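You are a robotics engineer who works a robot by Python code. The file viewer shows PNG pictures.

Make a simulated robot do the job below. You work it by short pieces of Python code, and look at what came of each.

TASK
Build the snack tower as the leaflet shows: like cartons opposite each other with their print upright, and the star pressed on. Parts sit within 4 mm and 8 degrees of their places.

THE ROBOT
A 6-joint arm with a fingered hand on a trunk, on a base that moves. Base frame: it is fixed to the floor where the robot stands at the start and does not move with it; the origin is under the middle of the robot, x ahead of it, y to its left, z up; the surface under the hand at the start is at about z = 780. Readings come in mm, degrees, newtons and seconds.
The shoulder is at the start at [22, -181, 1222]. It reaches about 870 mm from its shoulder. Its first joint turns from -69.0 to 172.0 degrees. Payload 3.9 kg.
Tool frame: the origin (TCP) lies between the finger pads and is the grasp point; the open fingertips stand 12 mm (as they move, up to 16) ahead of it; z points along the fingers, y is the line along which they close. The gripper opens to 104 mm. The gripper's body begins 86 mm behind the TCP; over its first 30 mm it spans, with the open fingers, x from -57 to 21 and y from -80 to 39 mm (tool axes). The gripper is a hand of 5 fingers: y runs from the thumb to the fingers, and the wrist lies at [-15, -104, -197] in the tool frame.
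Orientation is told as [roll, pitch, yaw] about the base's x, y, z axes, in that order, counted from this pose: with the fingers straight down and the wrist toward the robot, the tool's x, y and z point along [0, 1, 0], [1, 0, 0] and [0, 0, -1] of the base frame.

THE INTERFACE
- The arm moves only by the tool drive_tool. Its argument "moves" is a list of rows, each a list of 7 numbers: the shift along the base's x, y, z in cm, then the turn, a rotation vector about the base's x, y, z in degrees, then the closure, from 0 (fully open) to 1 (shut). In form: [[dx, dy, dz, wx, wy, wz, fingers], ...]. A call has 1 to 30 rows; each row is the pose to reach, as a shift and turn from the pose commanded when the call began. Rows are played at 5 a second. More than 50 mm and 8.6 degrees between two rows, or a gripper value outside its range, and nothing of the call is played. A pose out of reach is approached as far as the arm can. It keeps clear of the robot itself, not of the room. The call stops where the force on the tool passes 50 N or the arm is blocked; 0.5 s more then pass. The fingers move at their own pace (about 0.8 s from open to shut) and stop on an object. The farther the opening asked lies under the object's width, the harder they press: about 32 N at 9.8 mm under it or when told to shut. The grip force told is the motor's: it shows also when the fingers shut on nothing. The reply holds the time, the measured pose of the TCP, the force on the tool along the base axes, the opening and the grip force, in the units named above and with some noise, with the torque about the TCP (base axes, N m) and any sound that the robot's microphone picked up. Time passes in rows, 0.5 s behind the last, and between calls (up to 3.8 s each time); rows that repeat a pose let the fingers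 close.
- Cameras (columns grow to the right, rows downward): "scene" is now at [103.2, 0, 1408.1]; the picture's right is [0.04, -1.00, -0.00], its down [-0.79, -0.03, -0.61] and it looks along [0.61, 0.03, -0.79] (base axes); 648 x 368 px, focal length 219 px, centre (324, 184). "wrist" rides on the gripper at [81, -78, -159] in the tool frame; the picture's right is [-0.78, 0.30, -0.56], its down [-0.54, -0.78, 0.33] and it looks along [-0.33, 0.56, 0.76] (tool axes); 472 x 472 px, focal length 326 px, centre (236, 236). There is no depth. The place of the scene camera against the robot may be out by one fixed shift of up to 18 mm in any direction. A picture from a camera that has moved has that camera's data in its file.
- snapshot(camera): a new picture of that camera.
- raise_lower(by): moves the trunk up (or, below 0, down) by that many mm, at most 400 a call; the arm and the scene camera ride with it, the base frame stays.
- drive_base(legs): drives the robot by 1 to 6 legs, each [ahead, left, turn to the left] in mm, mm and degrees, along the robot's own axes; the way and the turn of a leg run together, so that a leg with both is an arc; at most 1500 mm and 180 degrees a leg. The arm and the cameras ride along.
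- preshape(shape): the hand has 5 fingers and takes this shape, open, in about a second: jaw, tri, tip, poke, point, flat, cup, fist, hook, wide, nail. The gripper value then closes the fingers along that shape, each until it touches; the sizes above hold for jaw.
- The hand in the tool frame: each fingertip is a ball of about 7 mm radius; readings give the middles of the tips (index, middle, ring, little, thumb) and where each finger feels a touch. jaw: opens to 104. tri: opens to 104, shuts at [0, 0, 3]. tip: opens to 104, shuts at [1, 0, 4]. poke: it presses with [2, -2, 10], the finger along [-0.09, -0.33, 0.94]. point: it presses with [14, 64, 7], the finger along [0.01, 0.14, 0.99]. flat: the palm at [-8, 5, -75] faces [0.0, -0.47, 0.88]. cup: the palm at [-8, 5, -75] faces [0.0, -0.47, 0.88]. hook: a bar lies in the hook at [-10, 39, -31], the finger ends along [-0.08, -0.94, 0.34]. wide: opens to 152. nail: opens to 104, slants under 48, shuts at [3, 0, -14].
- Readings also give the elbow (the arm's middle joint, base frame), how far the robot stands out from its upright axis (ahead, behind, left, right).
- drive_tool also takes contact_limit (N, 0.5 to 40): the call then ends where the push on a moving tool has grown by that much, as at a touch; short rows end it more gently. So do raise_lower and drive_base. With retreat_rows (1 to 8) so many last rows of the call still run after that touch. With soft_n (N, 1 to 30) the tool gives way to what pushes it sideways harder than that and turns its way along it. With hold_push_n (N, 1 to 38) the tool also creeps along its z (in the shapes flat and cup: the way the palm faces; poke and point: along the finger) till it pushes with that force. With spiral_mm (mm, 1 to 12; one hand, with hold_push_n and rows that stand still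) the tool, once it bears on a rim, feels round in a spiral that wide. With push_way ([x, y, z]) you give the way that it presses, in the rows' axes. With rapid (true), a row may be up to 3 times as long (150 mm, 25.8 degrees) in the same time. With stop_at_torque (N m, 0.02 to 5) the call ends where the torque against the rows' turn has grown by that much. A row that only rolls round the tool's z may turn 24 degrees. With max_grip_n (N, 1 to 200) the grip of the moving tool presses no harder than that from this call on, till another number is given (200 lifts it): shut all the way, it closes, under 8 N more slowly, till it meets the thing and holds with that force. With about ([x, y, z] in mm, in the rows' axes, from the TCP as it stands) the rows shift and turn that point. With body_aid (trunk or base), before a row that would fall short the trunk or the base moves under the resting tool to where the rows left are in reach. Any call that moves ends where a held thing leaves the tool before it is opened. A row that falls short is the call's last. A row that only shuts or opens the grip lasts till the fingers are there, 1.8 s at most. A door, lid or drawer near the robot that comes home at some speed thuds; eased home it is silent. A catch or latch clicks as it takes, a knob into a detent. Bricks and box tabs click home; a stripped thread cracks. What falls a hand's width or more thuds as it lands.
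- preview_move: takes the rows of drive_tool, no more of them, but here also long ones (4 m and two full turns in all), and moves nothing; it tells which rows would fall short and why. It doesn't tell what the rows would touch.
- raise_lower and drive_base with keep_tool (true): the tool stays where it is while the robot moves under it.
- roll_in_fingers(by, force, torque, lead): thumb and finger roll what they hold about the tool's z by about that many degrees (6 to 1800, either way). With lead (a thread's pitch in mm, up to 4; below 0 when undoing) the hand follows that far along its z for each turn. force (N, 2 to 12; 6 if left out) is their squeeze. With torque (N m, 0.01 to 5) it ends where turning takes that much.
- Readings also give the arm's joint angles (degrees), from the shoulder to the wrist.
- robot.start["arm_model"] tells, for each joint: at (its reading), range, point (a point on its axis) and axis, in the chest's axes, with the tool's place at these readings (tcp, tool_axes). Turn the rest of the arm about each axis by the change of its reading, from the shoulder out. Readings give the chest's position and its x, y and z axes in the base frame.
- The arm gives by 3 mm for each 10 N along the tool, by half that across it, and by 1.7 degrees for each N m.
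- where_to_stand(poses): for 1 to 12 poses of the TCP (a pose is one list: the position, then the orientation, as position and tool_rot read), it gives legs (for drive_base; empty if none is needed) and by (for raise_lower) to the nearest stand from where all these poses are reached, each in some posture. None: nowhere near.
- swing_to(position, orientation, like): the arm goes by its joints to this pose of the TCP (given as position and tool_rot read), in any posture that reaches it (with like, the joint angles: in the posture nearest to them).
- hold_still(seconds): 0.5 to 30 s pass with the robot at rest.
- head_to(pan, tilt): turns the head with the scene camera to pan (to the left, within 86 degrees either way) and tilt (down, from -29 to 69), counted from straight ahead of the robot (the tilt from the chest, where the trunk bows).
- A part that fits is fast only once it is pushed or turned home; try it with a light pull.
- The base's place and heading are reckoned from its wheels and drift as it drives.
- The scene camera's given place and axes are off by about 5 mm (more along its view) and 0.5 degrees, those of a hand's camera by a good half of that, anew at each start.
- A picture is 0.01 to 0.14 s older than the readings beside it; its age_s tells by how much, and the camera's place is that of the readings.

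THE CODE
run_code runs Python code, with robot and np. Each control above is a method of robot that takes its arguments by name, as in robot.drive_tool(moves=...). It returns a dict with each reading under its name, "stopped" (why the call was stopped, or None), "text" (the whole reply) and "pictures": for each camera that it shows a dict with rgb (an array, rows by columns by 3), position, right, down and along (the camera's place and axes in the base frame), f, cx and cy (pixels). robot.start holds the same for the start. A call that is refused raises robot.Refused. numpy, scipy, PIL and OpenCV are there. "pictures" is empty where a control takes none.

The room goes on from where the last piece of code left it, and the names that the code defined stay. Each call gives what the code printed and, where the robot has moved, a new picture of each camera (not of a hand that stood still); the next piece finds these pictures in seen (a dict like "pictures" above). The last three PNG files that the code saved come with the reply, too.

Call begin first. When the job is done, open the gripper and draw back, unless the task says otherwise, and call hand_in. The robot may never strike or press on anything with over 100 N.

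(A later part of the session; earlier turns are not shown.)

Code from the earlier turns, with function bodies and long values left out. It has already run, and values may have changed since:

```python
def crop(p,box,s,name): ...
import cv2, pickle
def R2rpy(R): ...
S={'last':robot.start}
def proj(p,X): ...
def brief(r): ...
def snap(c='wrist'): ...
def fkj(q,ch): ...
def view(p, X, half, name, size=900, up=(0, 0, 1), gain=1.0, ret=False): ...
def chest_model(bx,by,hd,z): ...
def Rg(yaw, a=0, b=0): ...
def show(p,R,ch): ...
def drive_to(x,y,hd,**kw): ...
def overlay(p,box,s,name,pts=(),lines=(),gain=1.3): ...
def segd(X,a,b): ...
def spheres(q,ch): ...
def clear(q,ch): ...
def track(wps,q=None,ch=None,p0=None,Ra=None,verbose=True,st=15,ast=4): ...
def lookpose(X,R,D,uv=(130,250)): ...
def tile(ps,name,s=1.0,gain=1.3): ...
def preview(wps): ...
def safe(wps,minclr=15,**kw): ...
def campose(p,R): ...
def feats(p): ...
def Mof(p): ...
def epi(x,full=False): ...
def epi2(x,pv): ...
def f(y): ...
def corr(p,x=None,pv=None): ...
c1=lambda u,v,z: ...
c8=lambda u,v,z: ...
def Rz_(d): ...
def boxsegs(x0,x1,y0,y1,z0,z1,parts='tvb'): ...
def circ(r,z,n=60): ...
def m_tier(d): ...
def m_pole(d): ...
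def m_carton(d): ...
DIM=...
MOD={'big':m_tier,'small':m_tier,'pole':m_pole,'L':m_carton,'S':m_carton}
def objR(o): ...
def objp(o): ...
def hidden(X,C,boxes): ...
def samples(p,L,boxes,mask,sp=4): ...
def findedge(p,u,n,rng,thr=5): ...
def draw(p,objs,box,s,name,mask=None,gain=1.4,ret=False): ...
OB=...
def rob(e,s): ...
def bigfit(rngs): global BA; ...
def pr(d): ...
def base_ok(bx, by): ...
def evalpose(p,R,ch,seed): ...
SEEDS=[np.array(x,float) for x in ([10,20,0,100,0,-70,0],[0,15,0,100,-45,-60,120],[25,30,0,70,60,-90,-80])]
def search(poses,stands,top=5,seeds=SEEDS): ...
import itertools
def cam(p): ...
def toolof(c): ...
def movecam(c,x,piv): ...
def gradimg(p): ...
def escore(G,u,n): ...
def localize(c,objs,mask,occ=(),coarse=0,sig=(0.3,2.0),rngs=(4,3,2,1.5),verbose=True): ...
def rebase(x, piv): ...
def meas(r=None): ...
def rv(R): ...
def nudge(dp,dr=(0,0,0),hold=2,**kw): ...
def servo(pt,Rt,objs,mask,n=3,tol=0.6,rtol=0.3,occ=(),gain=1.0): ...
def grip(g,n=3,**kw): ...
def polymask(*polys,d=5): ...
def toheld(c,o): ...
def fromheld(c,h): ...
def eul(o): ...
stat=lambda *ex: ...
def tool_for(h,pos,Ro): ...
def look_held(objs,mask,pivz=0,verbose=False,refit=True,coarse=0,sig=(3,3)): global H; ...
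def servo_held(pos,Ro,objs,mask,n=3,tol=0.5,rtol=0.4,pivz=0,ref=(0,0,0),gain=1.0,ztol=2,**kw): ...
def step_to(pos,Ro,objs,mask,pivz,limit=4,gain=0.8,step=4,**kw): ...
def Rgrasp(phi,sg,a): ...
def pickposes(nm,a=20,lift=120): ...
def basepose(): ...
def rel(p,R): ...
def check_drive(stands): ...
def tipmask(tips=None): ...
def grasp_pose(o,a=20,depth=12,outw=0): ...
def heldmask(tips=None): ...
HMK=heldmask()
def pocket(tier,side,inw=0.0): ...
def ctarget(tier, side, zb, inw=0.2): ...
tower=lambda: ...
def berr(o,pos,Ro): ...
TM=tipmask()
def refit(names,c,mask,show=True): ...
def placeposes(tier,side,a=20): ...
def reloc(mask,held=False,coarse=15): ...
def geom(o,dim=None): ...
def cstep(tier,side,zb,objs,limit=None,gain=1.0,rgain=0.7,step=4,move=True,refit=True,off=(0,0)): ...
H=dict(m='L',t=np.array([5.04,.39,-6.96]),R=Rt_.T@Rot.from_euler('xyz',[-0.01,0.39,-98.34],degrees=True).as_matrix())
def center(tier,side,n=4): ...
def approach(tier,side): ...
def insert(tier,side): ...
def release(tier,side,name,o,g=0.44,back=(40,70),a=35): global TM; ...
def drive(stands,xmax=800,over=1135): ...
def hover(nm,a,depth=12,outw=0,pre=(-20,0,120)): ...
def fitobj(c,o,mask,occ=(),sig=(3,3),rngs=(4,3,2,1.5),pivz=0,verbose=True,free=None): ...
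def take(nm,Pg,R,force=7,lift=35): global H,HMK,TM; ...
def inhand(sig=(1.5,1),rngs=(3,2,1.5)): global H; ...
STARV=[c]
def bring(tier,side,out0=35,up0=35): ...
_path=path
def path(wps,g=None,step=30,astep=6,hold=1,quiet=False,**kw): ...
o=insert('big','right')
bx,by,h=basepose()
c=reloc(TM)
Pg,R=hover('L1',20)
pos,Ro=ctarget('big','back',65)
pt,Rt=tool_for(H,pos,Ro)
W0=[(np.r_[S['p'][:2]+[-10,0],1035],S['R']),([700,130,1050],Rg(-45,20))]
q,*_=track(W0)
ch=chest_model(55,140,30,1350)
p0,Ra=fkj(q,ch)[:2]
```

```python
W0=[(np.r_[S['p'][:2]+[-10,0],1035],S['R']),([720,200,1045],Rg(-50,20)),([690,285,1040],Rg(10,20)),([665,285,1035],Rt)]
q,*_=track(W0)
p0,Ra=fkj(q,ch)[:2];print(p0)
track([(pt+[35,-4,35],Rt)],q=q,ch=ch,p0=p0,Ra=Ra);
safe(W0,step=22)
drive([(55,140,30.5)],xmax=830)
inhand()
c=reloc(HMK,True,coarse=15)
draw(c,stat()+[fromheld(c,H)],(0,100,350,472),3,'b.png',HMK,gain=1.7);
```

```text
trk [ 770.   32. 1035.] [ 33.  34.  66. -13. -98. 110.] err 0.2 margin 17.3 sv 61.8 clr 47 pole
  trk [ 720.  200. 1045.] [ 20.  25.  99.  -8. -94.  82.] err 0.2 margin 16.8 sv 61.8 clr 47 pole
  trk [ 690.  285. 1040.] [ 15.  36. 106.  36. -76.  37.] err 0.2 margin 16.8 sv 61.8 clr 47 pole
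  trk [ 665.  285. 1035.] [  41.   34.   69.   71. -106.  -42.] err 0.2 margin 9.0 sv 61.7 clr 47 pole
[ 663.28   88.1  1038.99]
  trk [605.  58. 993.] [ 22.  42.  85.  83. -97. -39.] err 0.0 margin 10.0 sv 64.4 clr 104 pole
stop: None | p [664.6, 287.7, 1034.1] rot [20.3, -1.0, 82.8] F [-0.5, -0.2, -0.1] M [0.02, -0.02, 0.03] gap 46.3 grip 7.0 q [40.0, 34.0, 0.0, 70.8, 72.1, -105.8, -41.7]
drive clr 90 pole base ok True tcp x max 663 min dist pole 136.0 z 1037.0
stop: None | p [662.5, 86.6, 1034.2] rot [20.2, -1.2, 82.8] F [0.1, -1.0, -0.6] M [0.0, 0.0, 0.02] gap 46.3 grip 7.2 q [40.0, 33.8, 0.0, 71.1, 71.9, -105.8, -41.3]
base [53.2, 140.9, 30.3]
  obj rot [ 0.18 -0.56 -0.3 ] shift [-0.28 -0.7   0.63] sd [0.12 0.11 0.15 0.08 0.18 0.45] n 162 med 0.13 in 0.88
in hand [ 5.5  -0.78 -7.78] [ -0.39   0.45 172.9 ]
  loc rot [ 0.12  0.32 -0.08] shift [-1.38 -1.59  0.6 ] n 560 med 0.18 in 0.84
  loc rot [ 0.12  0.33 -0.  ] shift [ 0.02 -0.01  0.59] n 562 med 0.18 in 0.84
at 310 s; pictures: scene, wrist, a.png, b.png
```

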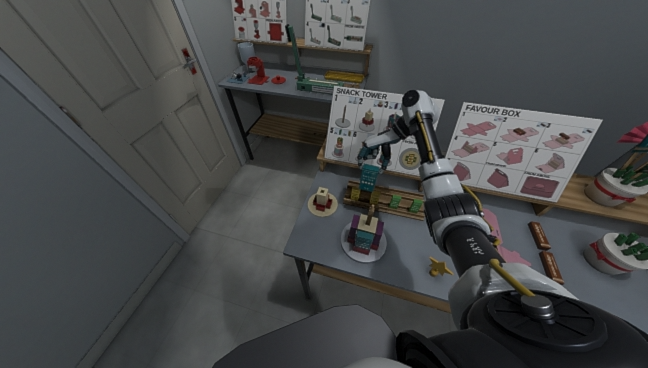

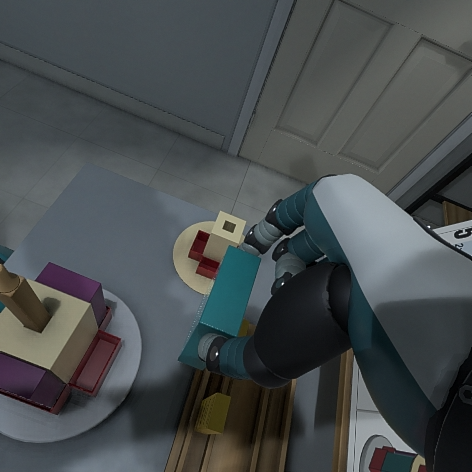

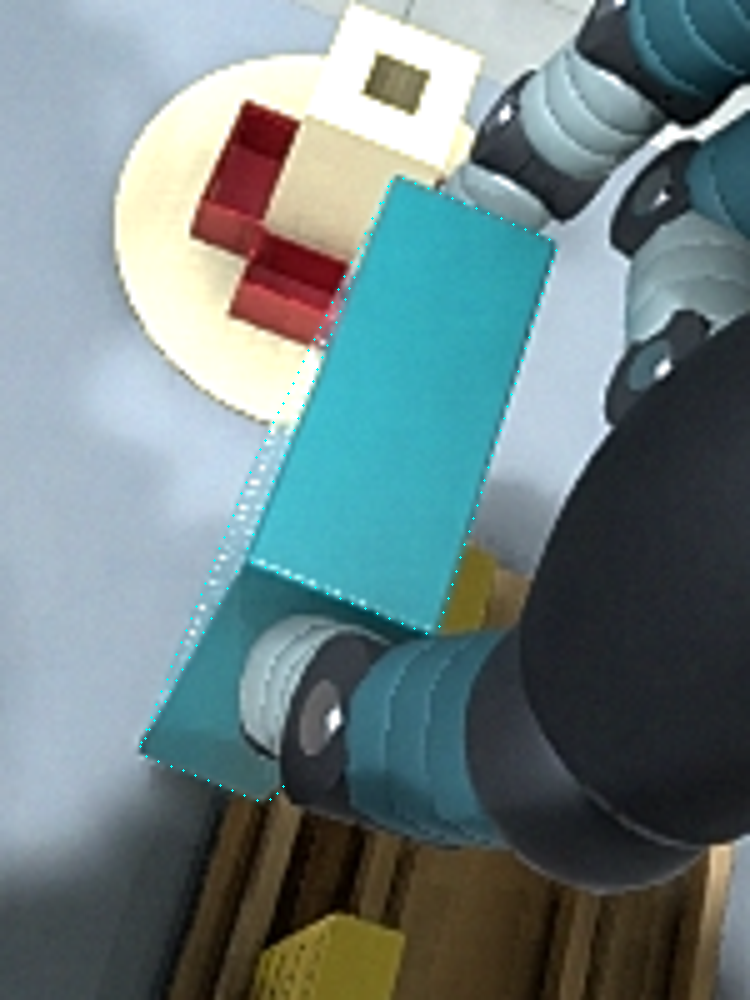

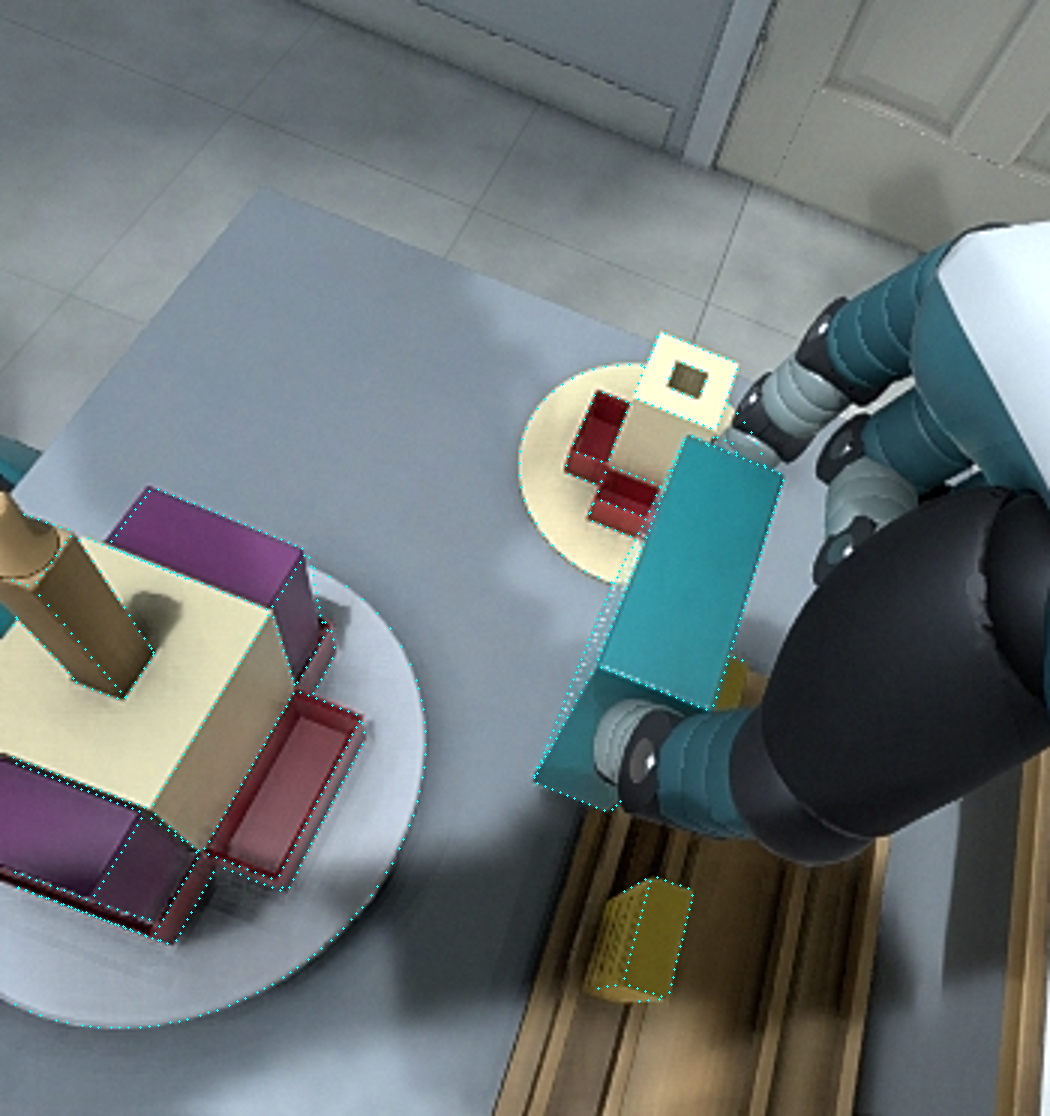

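```python
bring('big','back')
inhand(sig=(.7,.7),rngs=(2,1.5))
e=approach('big','back')
```

```text
stop: None | p [579.7, 62.5, 957.6] rot [20.5, -0.4, 82.8] F [-0.4, 0.4, -1.1] M [-0.01, 0.02, 0.01] gap 46.3 grip 6.5 q [15.8, 40.8, 0.0, 90.2, 81.3, -93.4, -38.2]
  loc rot [ 0.14  0.07 -0.02] shift [-1.03  1.18  0.9 ] n 655 med 0.29 in 0.75
tier moved [0.1  0.02 0.03] 0.03988036842673903
  obj rot [0.02 0.02 0.07] shift [-0.01 -0.07  0.14] sd [0.14 0.1  0.16 0.07 0.17 0.41] n 157 med 0.13 in 0.84
in hand [ 5.55 -0.85 -7.91] [  0.4    0.14 173.17]
  bottom err (in,along,z) [  7.53  -1.76 -10.37] rot [-0.26 -0.06  0.02] -> None F [-0.07, 0.21, -0.62]
  bottom err (in,along,z) [ 2.61  0.94 -9.04] rot [-0.25 -0.04  0.01] -> None F [0.01, 0.03, -0.25]
  bottom err (in,along,z) [ 0.   -0.09 -6.58] rot [0.28 0.2  0.01] -> None F [0.39, -0.28, -0.37]
  bottom err (in,along,z) [ 0.88 -0.12 -0.48] rot [-0.17  0.09  0.01] 
  bottom err (in,along,z) [ 0.88 -0.12 -0.48] rot [-0.18  0.09  0.01] -> None F [0.39, 0.11, -0.49]
  bottom err (in,along,z) [-0.26 -0.07  0.3 ] rot [-0.15  0.12 -0.01]
at 317 s; pictures: scene, wrist, a.png
```

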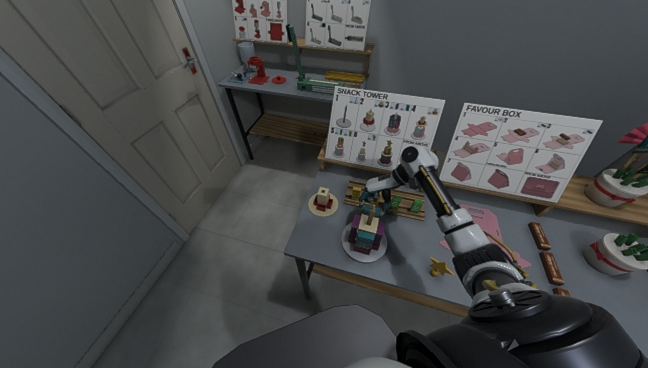

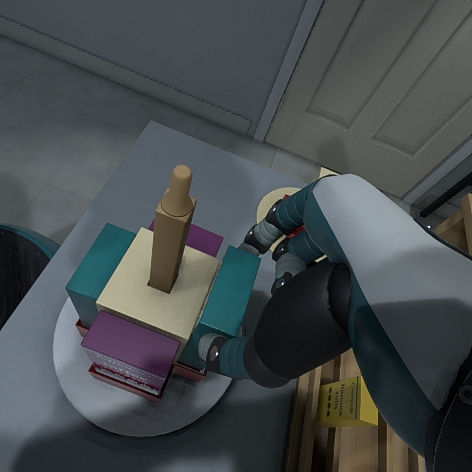

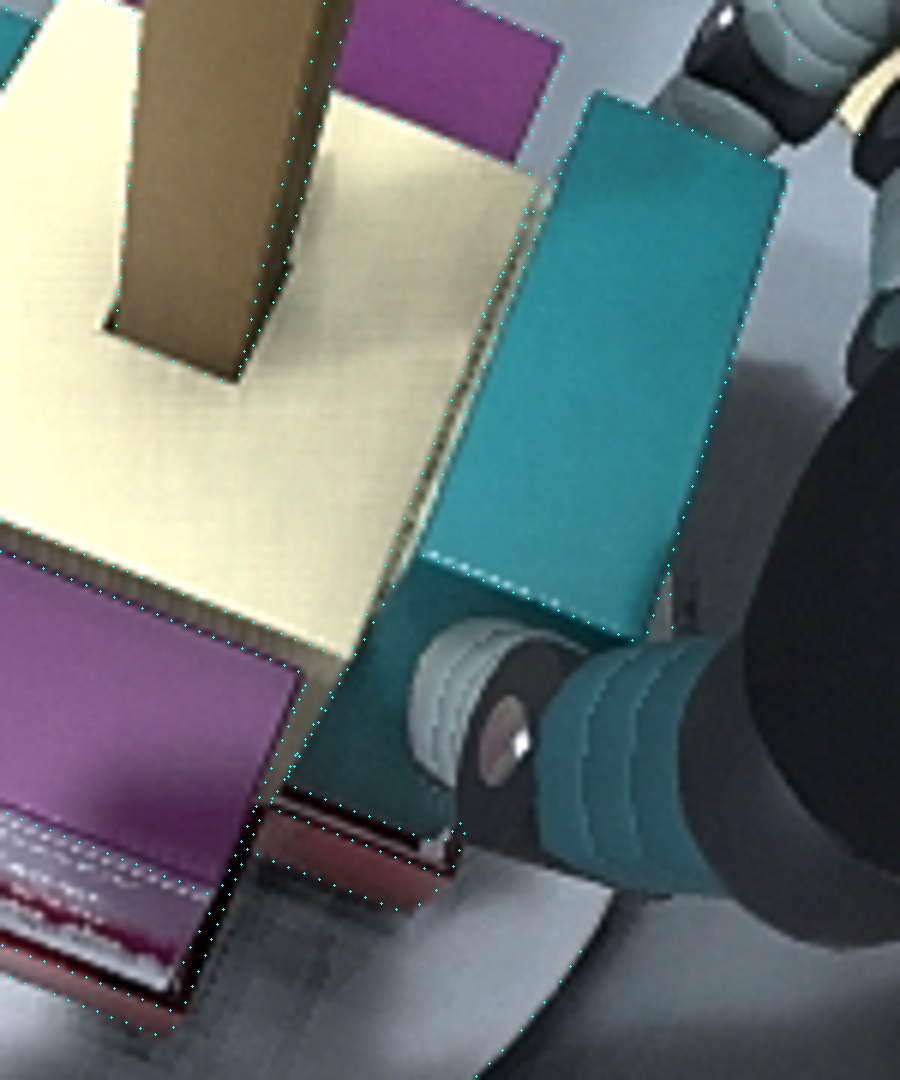

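```python
o=insert('big','back')
if o['z']-OB['big']['z']<109.5:
    c=release('big','back','cB',o,back=(30,80),a=25);refit(['cF','cL','cR'],c,TM)
    draw(c,stat(),(30,200,280,472),4,'b.png',TM,gain=1.7);
```

```text
bottom err (in,along,z) [-0.26 -0.07 -9.71] rot [-0.15  0.12 -0.  ] -> None F [-0.28, -0.25, -0.11]
  bottom err (in,along,z) [ -0.23  -0.67 -19.63] rot [-0.22  0.08  0.  ] -> None F [0.08, -0.07, -0.32]
  bottom err (in,along,z) [  0.32   0.95 -12.61] rot [-0.22  0.06  0.06] -> stopped in row 7: the force on the tool changed by as much as was asked; the commanded pose now lies on the row's line, as far along as the tool got F [0.3, 0.1, 0.6]
  bottom err (in,along,z) [-0.43  1.12 -2.62] rot [ 0.42 -0.16  0.03] 
top [568.62  64.17 905.62] rel 108.62099363488153
F [0.23, -0.06, 0.52]
gap 58.2
stop: None | p [602.0, 60.7, 976.3] rot [25.0, 0.1, 83.3] F [0.5, 0.0, 0.3] M [0.01, -0.01, 0.02] gap 58.2 grip 0.0 q [25.0, 38.6, 0.0, 80.1, 80.5, -101.3, -39.3]
  loc rot [ 0.07  0.03 -0.01] shift [-1.81  0.91  0.67] n 584 med 0.28 in 0.75
big [529.1   68.55 797.32] [-0.07 -0.05 -6.86] moved [ 0.28 -0.02  0.32]
cB [569.39  64.72 905.23] [ -0.24  -0.35 172.86] moved [-0.12  1.02 -0.39]
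cF [488.17  74.5  905.6 ] [-0.18 -0.29 -5.15] moved [-0.38 -0.36  0.63]
cL [533.09 110.1  904.87] [  0.2    0.14 -97.61] moved [-1.33  0.03  0.16]
cR [522.89  28.98 903.53] [ 0.2  -0.57 83.15] moved [-1.58  0.53 -1.19]
at 327 s; pictures: scene, wrist, a.png, b.png
```

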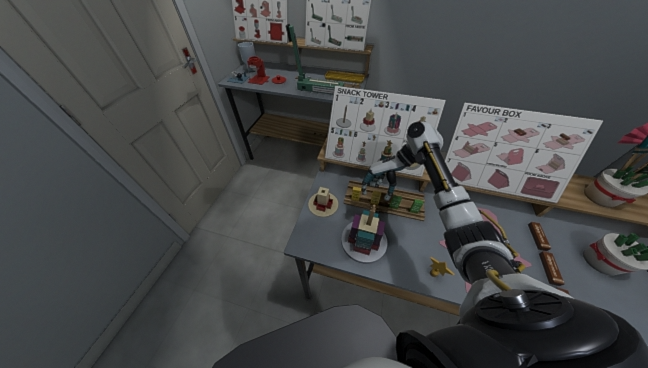

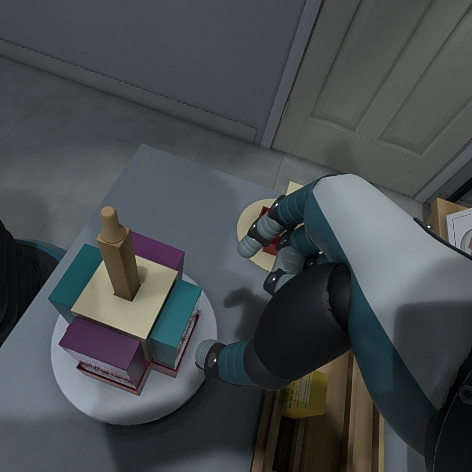

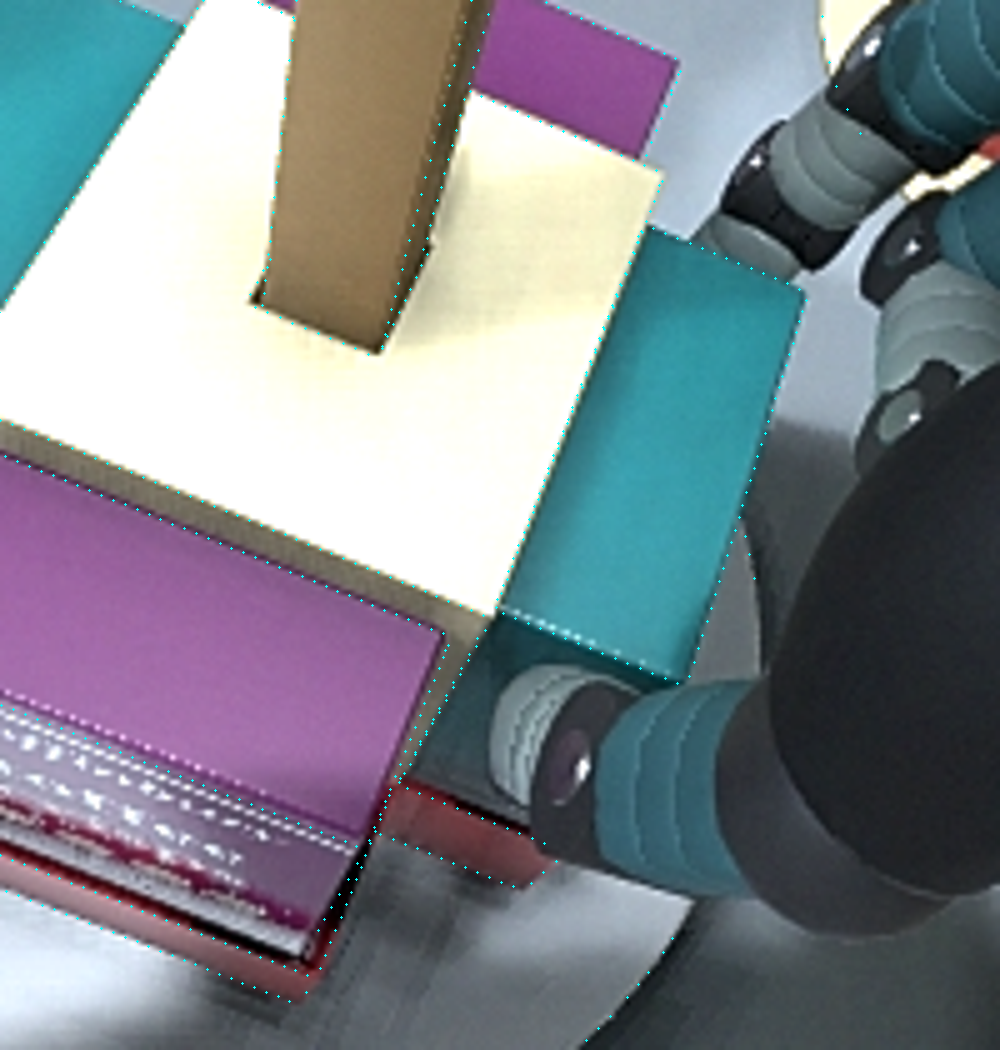

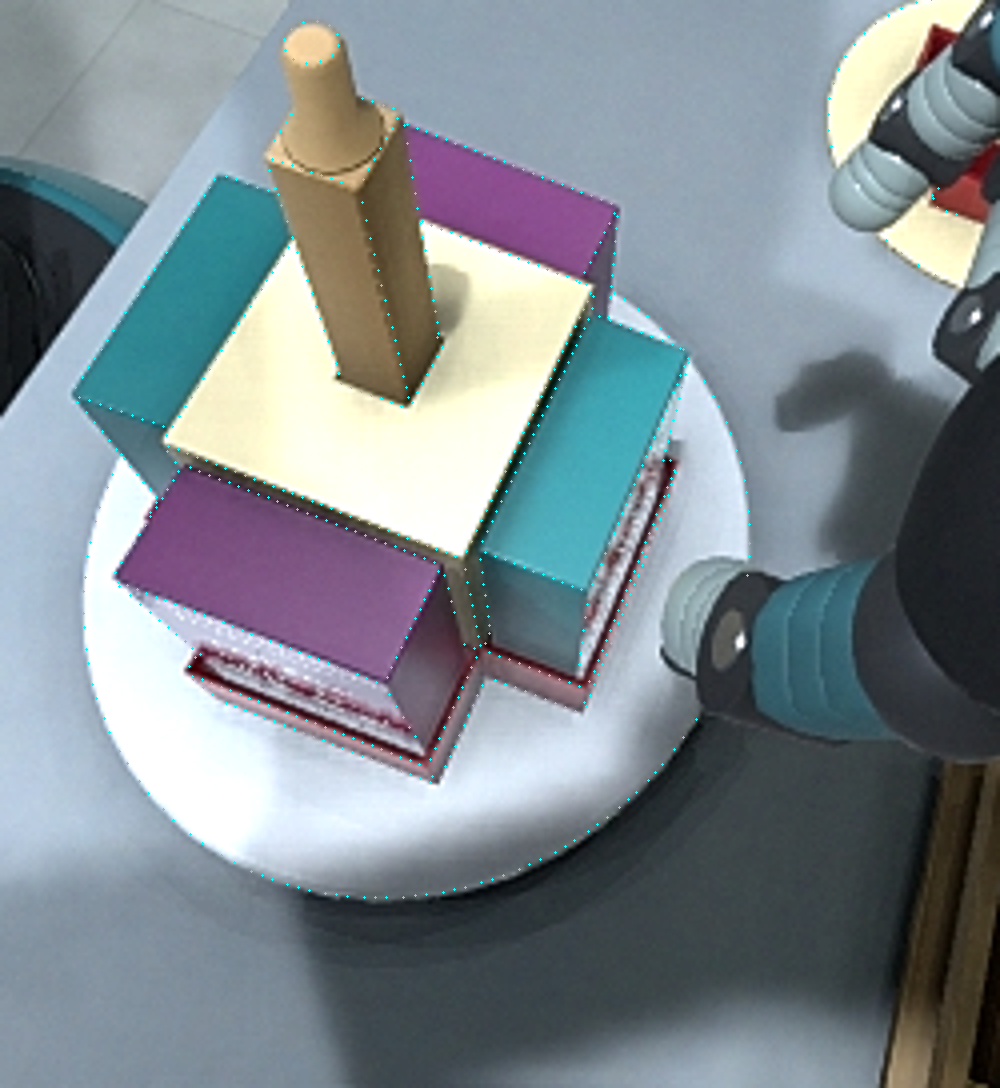

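```python
print(pr(OB['pole']),pr(OB['small']))
o=OB['small'];po=OB['pole'];PX=np.array([po['x'],po['y'],0]);G=objp(o)+[0,0,66]
FS=list(itertools.product([0,50,90,150,220,300],[350,430,510,590,670,750],[-30,-20,-10,0,10,20],[1350]))
for a in (45,):
    R=Rg(o['yaw']-90,a)
    for yw in (-90,0):
        R2=Rg(po['yaw']+yw,a);print(a,yw)
        search([(G,R),(G+[0,0,240],R),(PX+[0,0,1105],R2),(PX+[0,0,978],R2)],FS,top=3,seeds=SEEDS[1:2])
```

```text
{'x': 529.38, 'y': 68.34, 'z': 781.2, 'yaw': -4.22} {'x': 668.79, 'y': 249.97, 'z': 781.48, 'yaw': -5.76}
45 -90
16.2 (220, 750, -20, 1350) [[15, 4, 59, -46, -33, 122], [22, 4, 100, -24, -73, 88], [2, 56, 101, 18, -57, 109], [2, 40, 85, 5, -42, 103]]
10.1 (50, 590, 0, 1350) [[28, 2, 39, -62, -46, 149], [31, 0, 83, -42, -77, 107], [1, 48, 110, 0, -80, 124], [-2, 34, 94, -15, -62, 125]]
9.3 (150, 750, -20, 1350) [[30, 2, 35, -61, -28, 137], [32, 0, 83, -29, -67, 91], [22, 37, 89, 9, -63, 91], [18, 30, 74, 0, -43, 94]]
45 0
9.3 (90, 590, 0, 1350) [[19, 1, 54, -58, -49, 143], [25, 0, 93, -42, -80, 104], [12, 73, 69, 120, -68, -8], [21, 57, 50, 106, -73, -23]]
at 327 s; pictures: none, as the robot has not moved
```

```python
R=Rg(o['yaw']-90,43);R2=Rg(po['yaw']-90,43)
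res=search([(G,R),(G+[0,0,240],R),(PX+[0,0,1105],R2),(PX+[0,0,978],R2)],list(itertools.product([120,160,200,240],[680,720,760,800],[-20,-16,-12,-8,-4],[1350])),top=4,seeds=SEEDS[1:2])
st=res[0][1]
safe([([640,80,1050],Rg(60,22)),([620,80,1085],Rg(10,25)),([640,70,1085],Rg(-50,35))],step=22)
bx,by,h=basepose()
drive([(bx,by,5),(bx,st[1],5),(bx,st[1],st[2]),(st[0],st[1],st[2])],xmax=830,over=1065)
r=robot.preshape(shape='tri');S['last']=r
r=grip(0.3,3);print(r['finger_gap'],r['fingertips'])
```

```text
18.1 (240, 800, -20, 1350) [[17, 9, 58, -37, -33, 116], [23, 13, 98, -15, -74, 89], [3, 61, 93, 25, -52, 103], [6, 44, 77, 14, -39, 96]]
16.9 (160, 760, -12, 1350) [[22, 9, 49, -45, -35, 128], [26, 13, 91, -21, -75, 95], [0, 62, 95, 19, -56, 115], [3, 44, 79, 5, -43, 108]]
16.5 (200, 800, -16, 1350) [[21, 11, 50, -40, -32, 122], [25, 16, 93, -16, -73, 92], [5, 60, 90, 24, -53, 105], [8, 44, 74, 12, -39, 99]]
16.0 (200, 760, -20, 1350) [[21, 4, 53, -46, -34, 121], [27, 4, 94, -24, -73, 87], [12, 49, 96, 17, -62, 98], [9, 37, 80, 6, -45, 96]]
stop: None | p [640.8, 68.7, 1084.7] rot [35.2, 0.2, -49.7] F [0.4, 0.3, -0.1] M [0.0, 0.02, -0.02] gap 58.2 grip 0.0 q [10.7, 12.0, 0.0, 121.0, -20.4, -93.9, 85.7]
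drive clr 111 pole base ok True tcp x max 639 min dist pole 26.0 z 1088.0
stop: None | p [564.5, 302.4, 1085.2] rot [35.0, 0.3, -99.6] F [-0.6, 0.6, 0.2] M [0.01, -0.03, 0.01] gap 58.2 grip 0.0 q [10.7, 11.8, 0.0, 121.0, -20.6, -93.9, 85.5]
base [238.9, 797.9, -19.5]
73.2 [[9.1, 44.3, 4.1], [-9.1, 42.9, 4.0], [-24.7, -6.4, -54.8], [-35.8, -7.6, -61.8], [-0.1, -43.8, 2.8]]
at 343 s; pictures: scene, wrist
```

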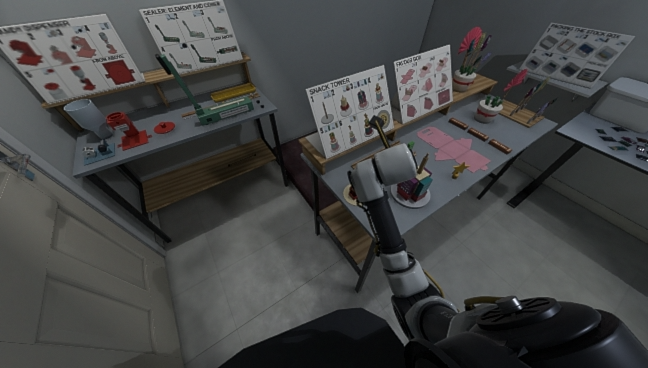

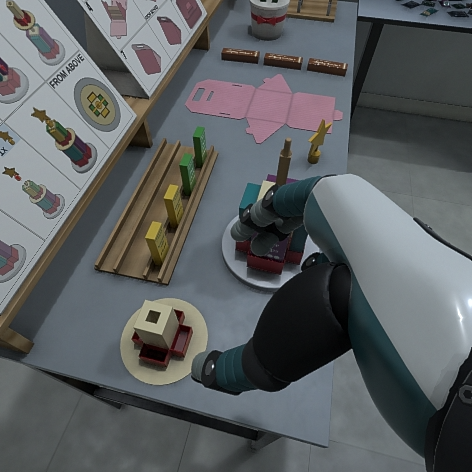

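```python
def trimask():
    M=tipmask();u=proj(campose(np.zeros(3),np.eye(3)),np.array(S['last']['fingertips']))
    f=lambda a:(int(a[0]),int(a[1]))
    cv2.line(M,f(u[1]),(295,222),1,28);cv2.line(M,f(u[0]+[-3,0]),(275,200),1,26);return M
TM=trimask()
c=reloc(TM,coarse=21)
o=OB['small'];R=Rg(o['yaw']-90,43);G=objp(o)+[0,0,86.4-19];Pg=G-R@[0,0,3.5];out=Rz_(o['yaw'])@[-1,0,0]
safe([(Pg+25*out+[0,0,70],R)],step=22)
c=servo(Pg+25*out+[0,0,70],R,stat(),TM,n=1,tol=1.5,rtol=1)
r=nudge(-15*out+[0,0,-50],step=10,quiet=True);r=nudge(-10*out+[0,0,-20],step=5,contact_limit=3)
c=servo(Pg,R,stat(),TM,n=2,tol=1.0,rtol=0.6)
draw(c,stat(),(50,150,350,472),3,'a.png',TM);
```

```text
loc rot [-0.09 -0.01  0.42] shift [-4.37  3.17 -0.64] n 407 med 0.14 in 0.86
  loc rot [-0.1  -0.01  0.  ] shift [-0.01  0.03 -0.63] n 408 med 0.14 in 0.86
stop: None | p [646.6, 248.6, 920.2] rot [42.9, 0.0, -96.1] F [0.5, 0.8, -0.3] M [0.02, 0.02, 0.01] gap 73.2 grip 0.0 q [11.1, 11.3, 0.0, 81.2, -24.8, -49.0, 103.0]
  servo err [-2.04  1.31  1.24] [-0.12  0.03 -0.16] | loc [-0.17 -0.09  0.07  0.32 -1.42  0.95]
  servo err [ 1.27  0.75 -0.46] [-0.14  0.05 -0.16] | loc [-0.12 -0.09  0.05  0.21 -0.06  1.58]
stop: None | p [666.0, 245.2, 853.4] rot [42.9, 0.0, -96.1] F [-0.5, -0.9, -0.1] M [-0.03, -0.02, 0.02] gap 73.2 grip 0.0 q [15.8, 9.3, 0.0, 61.2, -35.3, -35.6, 114.2]
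  servo err [ 3.35  1.42 -3.37] [-0.15  0.06 -0.18] | loc [-0.1  -0.1   0.12  0.17 -0.36  0.97]
  servo err [-0.07 -0.8   0.76] [0.11 0.42 0.38] | loc [-0.11 -0.05  0.01 -0.68 -0.4   0.41]
at 350 s; pictures: scene, wrist, a.png
```

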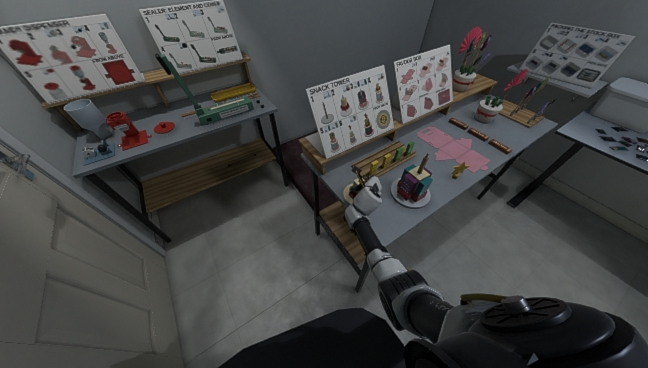

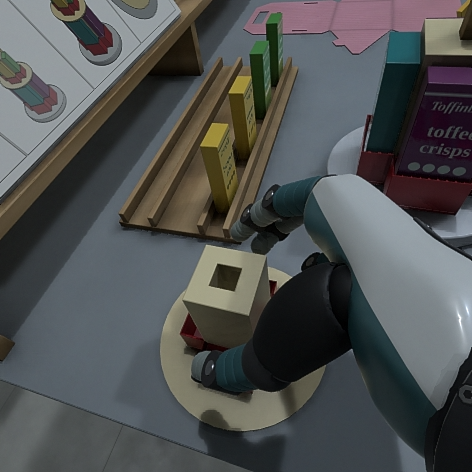

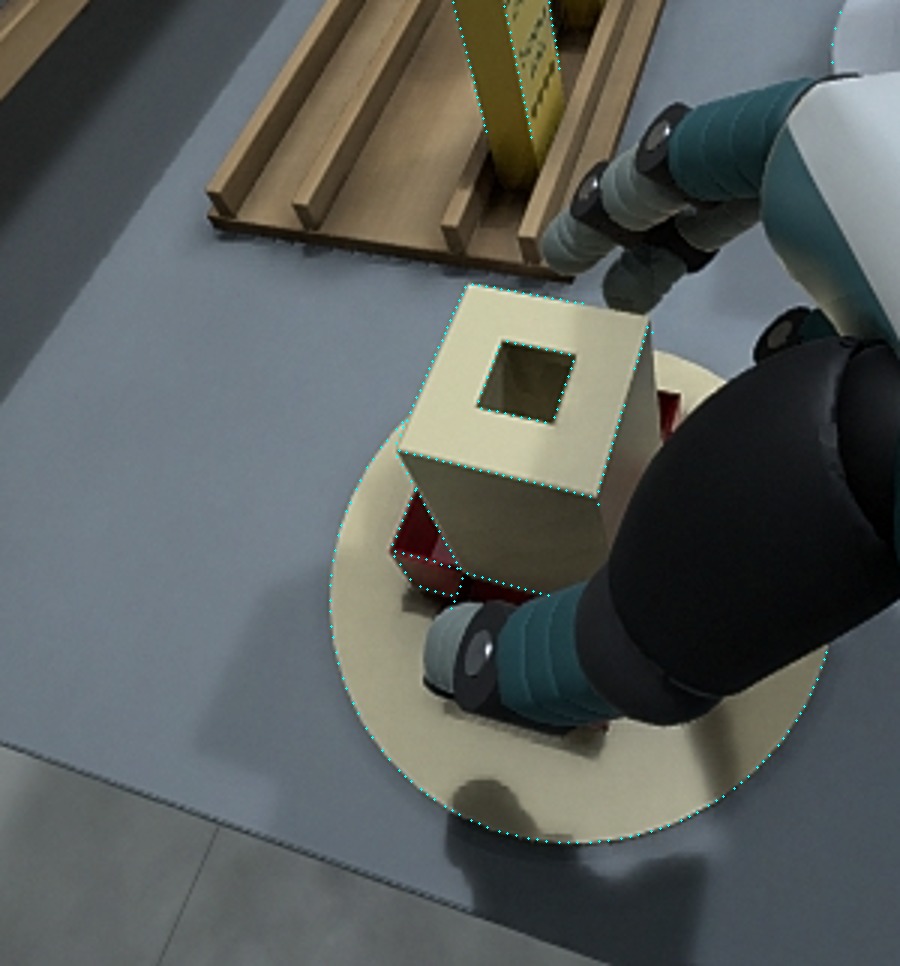

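```python
s0=OB['S0']
for h in (72,75,78,81): print(h,[(proj(c,objp(s0)+objR(s0)@[sx*7.35,15.65,-h])-[50,150])*3 for sx in(1,-1)])
crop(c,(200,180,245,225),18,'b.png')
r=grip(0.55,2,max_grip_n=13);r=grip(1.0,4,max_grip_n=13);print(r['finger_gap'],r.get('touch'),r.get('mean force'))
HMK=heldmask()
c,x,piv=localize(cam(snap()),stat('small'),trimask(),occ=[OB['small']]);ob=OB.pop('small')
o=fitobj(c,ob,HMK,pivz=67);H=toheld(c,o);print(objp(o),eul(o))
r=nudge([0,0,30],step=8,hold=4);print(r.get('mean force'))
c,o,x=look_held(stat(),HMK,pivz=67,verbose=True);print(objp(o),eul(o))
draw(c,[o],(130,200,350,460),3.5,'a.png',HMK);
```

```text
72 [array([496.79, 172.14]), array([540.09, 177.58])]
75 [array([498.4 , 178.44]), array([541.39, 183.91])]
78 [array([499.98, 184.64]), array([542.67, 190.15])]
81 [array([501.53, 190.75]), array([543.94, 196.29])]
32.6 [[8.4, 18.5, 4.1], [-9.3, 18.5, 3.6], None, None, [0.0, -20.3, 3.0]] [-0.06, -0.14, 0.03]
  loc rot [-0.12 -0.12  0.02] shift [-0.76 -0.59  0.39] n 599 med 0.23 in 0.78
  obj rot [ 0.21 -0.12  0.31] shift [-0.37  0.27 -0.59] sd [0.09 0.06 0.19 0.07 0.1  0.24] n 315 med 0.19 in 0.84
[672.52 246.52 780.89] [ 0.22 -0.1  -5.87]
stop: None | p [672.3, 248.7, 878.0] rot [43.4, -0.2, -96.7] F [-0.1, -0.3, -0.7] M [-0.02, 0.0, 0.0] gap 32.4 grip 13.4 q [15.5, 8.8, 0.0, 66.7, -33.1, -40.1, 110.9]
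[-0.31, 0.03, -0.43]
  loc rot [-0.1  -0.09  0.03] shift [-0.98  0.25  2.41] n 555 med 0.2 in 0.8
  obj rot [ 0.13  0.55 -0.09] shift [0.04 0.16 0.05] sd [0.09 0.06 0.19 0.07 0.1  0.24] n 316 med 0.21 in 0.87
[673.13 247.41 809.52] [ 0.29  0.45 -5.96]
at 355 s; pictures: scene, wrist, b.png, a.png
```

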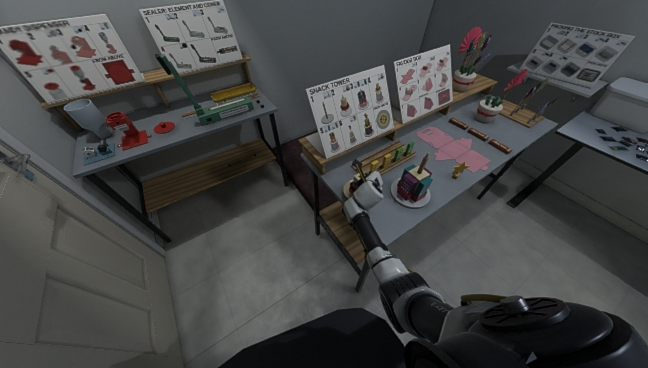

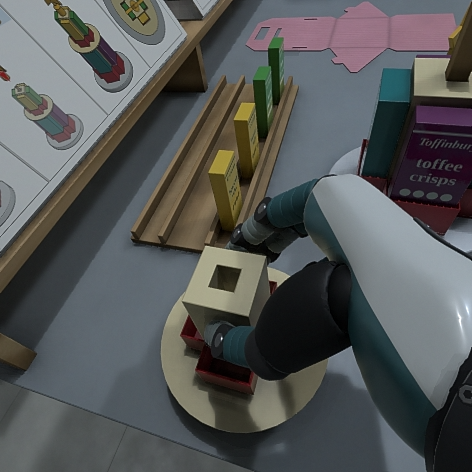

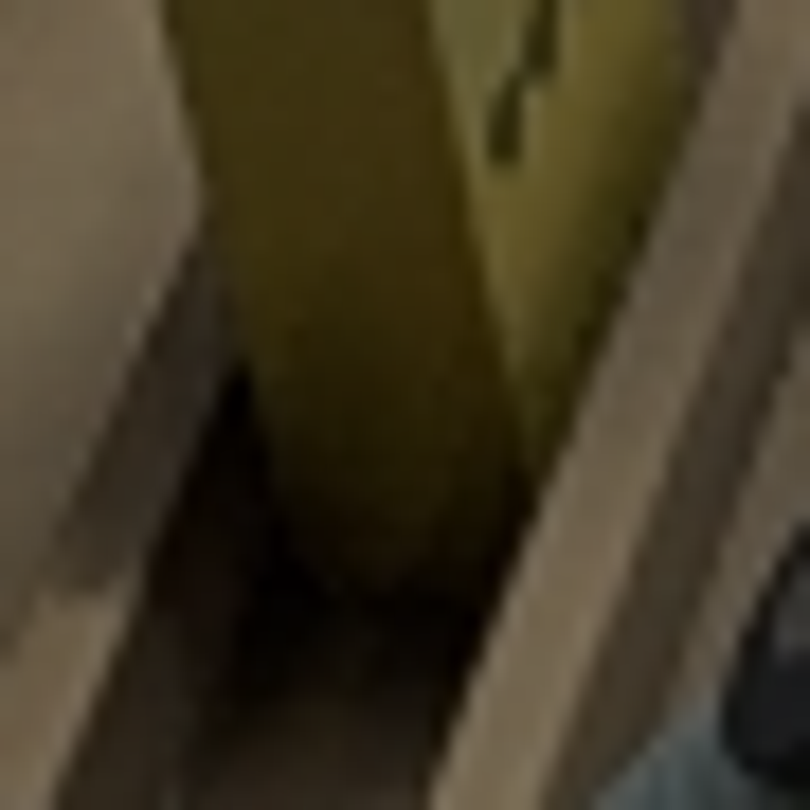

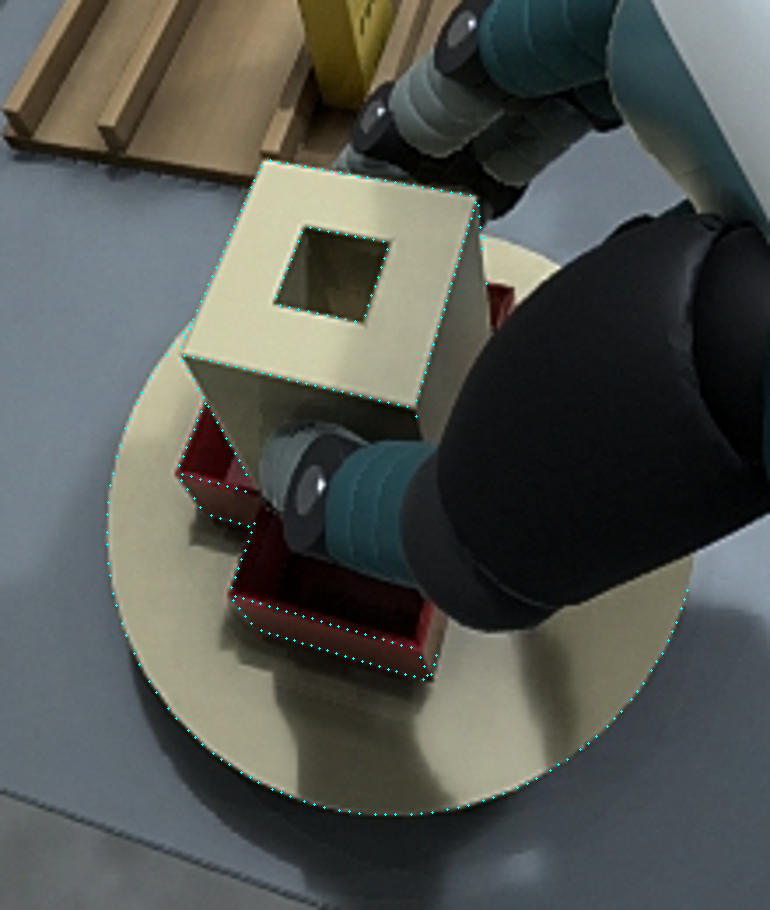

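```python
DIM['S']['h']=78.5;DIM['L']['h']=106
def geom(o,dim=None):
    d=dict((DIM if dim is None else dim)[o['m']],**o.get('dim',{}));L,B=MOD[o['m']](d);R=objR(o);t=objp(o);BB=[(R,t,b) for b in B]
    if o['m']=='small':
        a,b=d['R']*np.cos(np.pi/16),d['R']*np.sin(np.pi/16)
        BB+=[(R@Rz_(22.5*k),t,(-a,a,-b-.3,b+.3,0,d['t'])) for k in range(8)]
    return L@R.T+t,BB
po=OB['pole'];Ro=Rz_(po['yaw']-0.7);PX=np.array([po['x'],po['y'],0])
pt,Rt=tool_for(H,PX+[0,0,1040],Ro)
safe([(np.r_[S['p'][:2]+[-10,0],pt[2]],S['R']),(pt,Rt)],step=22)
c,o=servo_held(PX+[0,0,1027],Ro,stat(),HMK,pivz=67,verbose=True,n=2,tol=0.9,rtol=0.6)
draw(c,stat()+[o],(0,100,400,472),2.5,'a.png',HMK);
```

```text
stop: None | p [530.3, 64.7, 1109.3] rot [43.6, -0.4, -96.1] F [0.1, 0.3, 0.0] M [-0.02, -0.04, -0.03] gap 32.5 grip 13.3 q [2.5, 61.4, 0.0, 95.4, 22.0, -54.3, 108.1]
  loc rot [-0.22 -0.09  0.08] shift [-0.    2.41 -0.25] n 292 med 0.2 in 0.88
  obj rot [ 0.03  0.05 -0.07] shift [0.01 0.01 0.03] sd [0.09 0.06 0.18 0.08 0.1  0.23] n 320 med 0.21 in 0.87
  held err [ -1.09   0.56 -11.58] [-0.04 -0.1   0.11] | loc [-0.22 -0.09  0.08 -0.    2.41 -0.25]
  loc rot [-0.14 -0.1  -0.14] shift [ 1.79  0.95 -0.04] n 297 med 0.23 in 0.76
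  obj rot [-0.03 -0.07 -0.05] shift [-0.02  0.01 -0.05] sd [0.09 0.06 0.18 0.08 0.11 0.24] n 317 med 0.21 in 0.87
  held err [-0.52 -0.16 -0.3 ] [0.1  0.32 0.35] | loc [-0.14 -0.1  -0.14  1.79  0.95 -0.04]
at 361 s; pictures: scene, wrist, a.png
```

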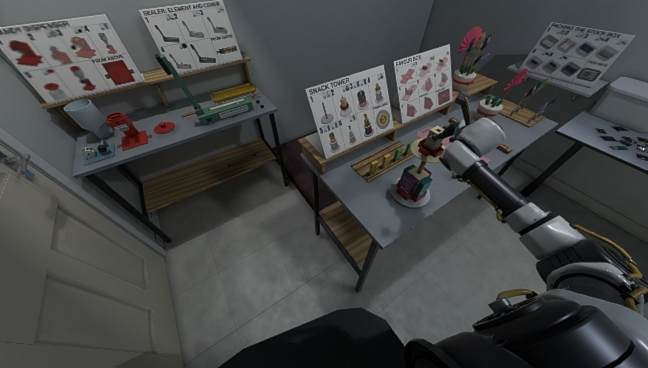

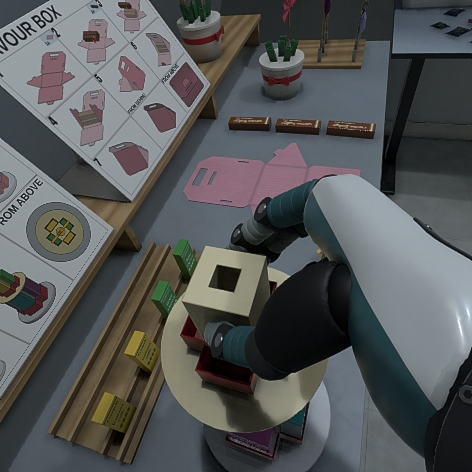

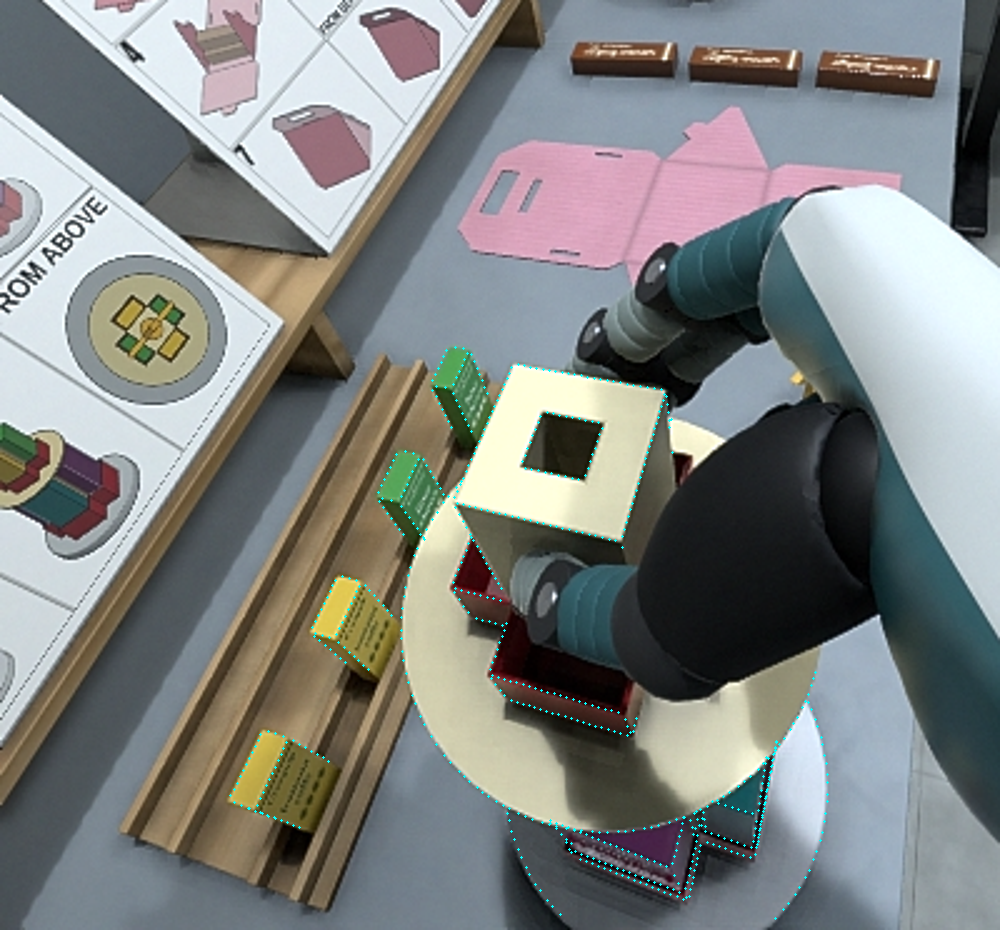

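```python
for z in (1005,988,965,942,921):
    r=step_to(PX+[0,0,z],Ro,stat(),HMK,67,limit=3.5,gain=0.6)
    if r['stopped']:break
else:
    r=step_to(PX+[0,0,909],Ro,stat(),HMK,67,step=1.5,limit=3,gain=0.5)
c,o,x=look_held(stat(),HMK,67);print(objp(o),eul(o),'core top',OB['big']['z']+DIM['big']['h'])
r=robot.hold_still(seconds=0.6);print(r['mean force'],r['finger_gap'])
```

```text
at [ 532.59   65.59 1027.29] err xy [-0.58 -0.19] rot [0.13 0.3  0.34] -> None F [-0.22, -0.04, -0.34] M [0.01, -0.01, -0.01]
  at [ 533.62   66.7  1004.73] err xy [-1.61 -1.3 ] rot [0.12 0.88 0.28] -> None F [0.37, -0.37, -0.49] M [-0.02, -0.05, -0.02]
  at [532.37  64.81 988.99] err xy [-0.35  0.59] rot [-0.12  1.84 -0.79] -> None F [0.17, -0.65, -0.52] M [0.02, -0.02, -0.02]
  at [532.45  65.15 964.35] err xy [-0.44  0.25] rot [ 1.    1.3  -0.24] -> None F [-0.32, -0.21, 0.01] M [-0.04, 0.03, 0.04]
  at [532.52  65.85 942.72] err xy [-0.51 -0.44] rot [-0.45 -0.62  0.44] -> None F [0.51, -0.22, -0.64] M [0.02, -0.02, -0.03]
  at [531.51  66.12 921.32] err xy [ 0.51 -0.72] rot [-0.26  0.04  0.58] -> stopped in row 9: the force on the tool changed by as much as was asked; the commanded pose now lies on the row's line, as far along as the tool got F [-0.7, -0.8, 0.1] M [0.0, -0.01, 0.01]
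[532.46  65.51 914.62] [ 0.28  0.13 -5.75] core top 913.2792737590063
[-0.08, 0.4, 0.79] 32.4
at 374 s; pictures: scene, wrist
```

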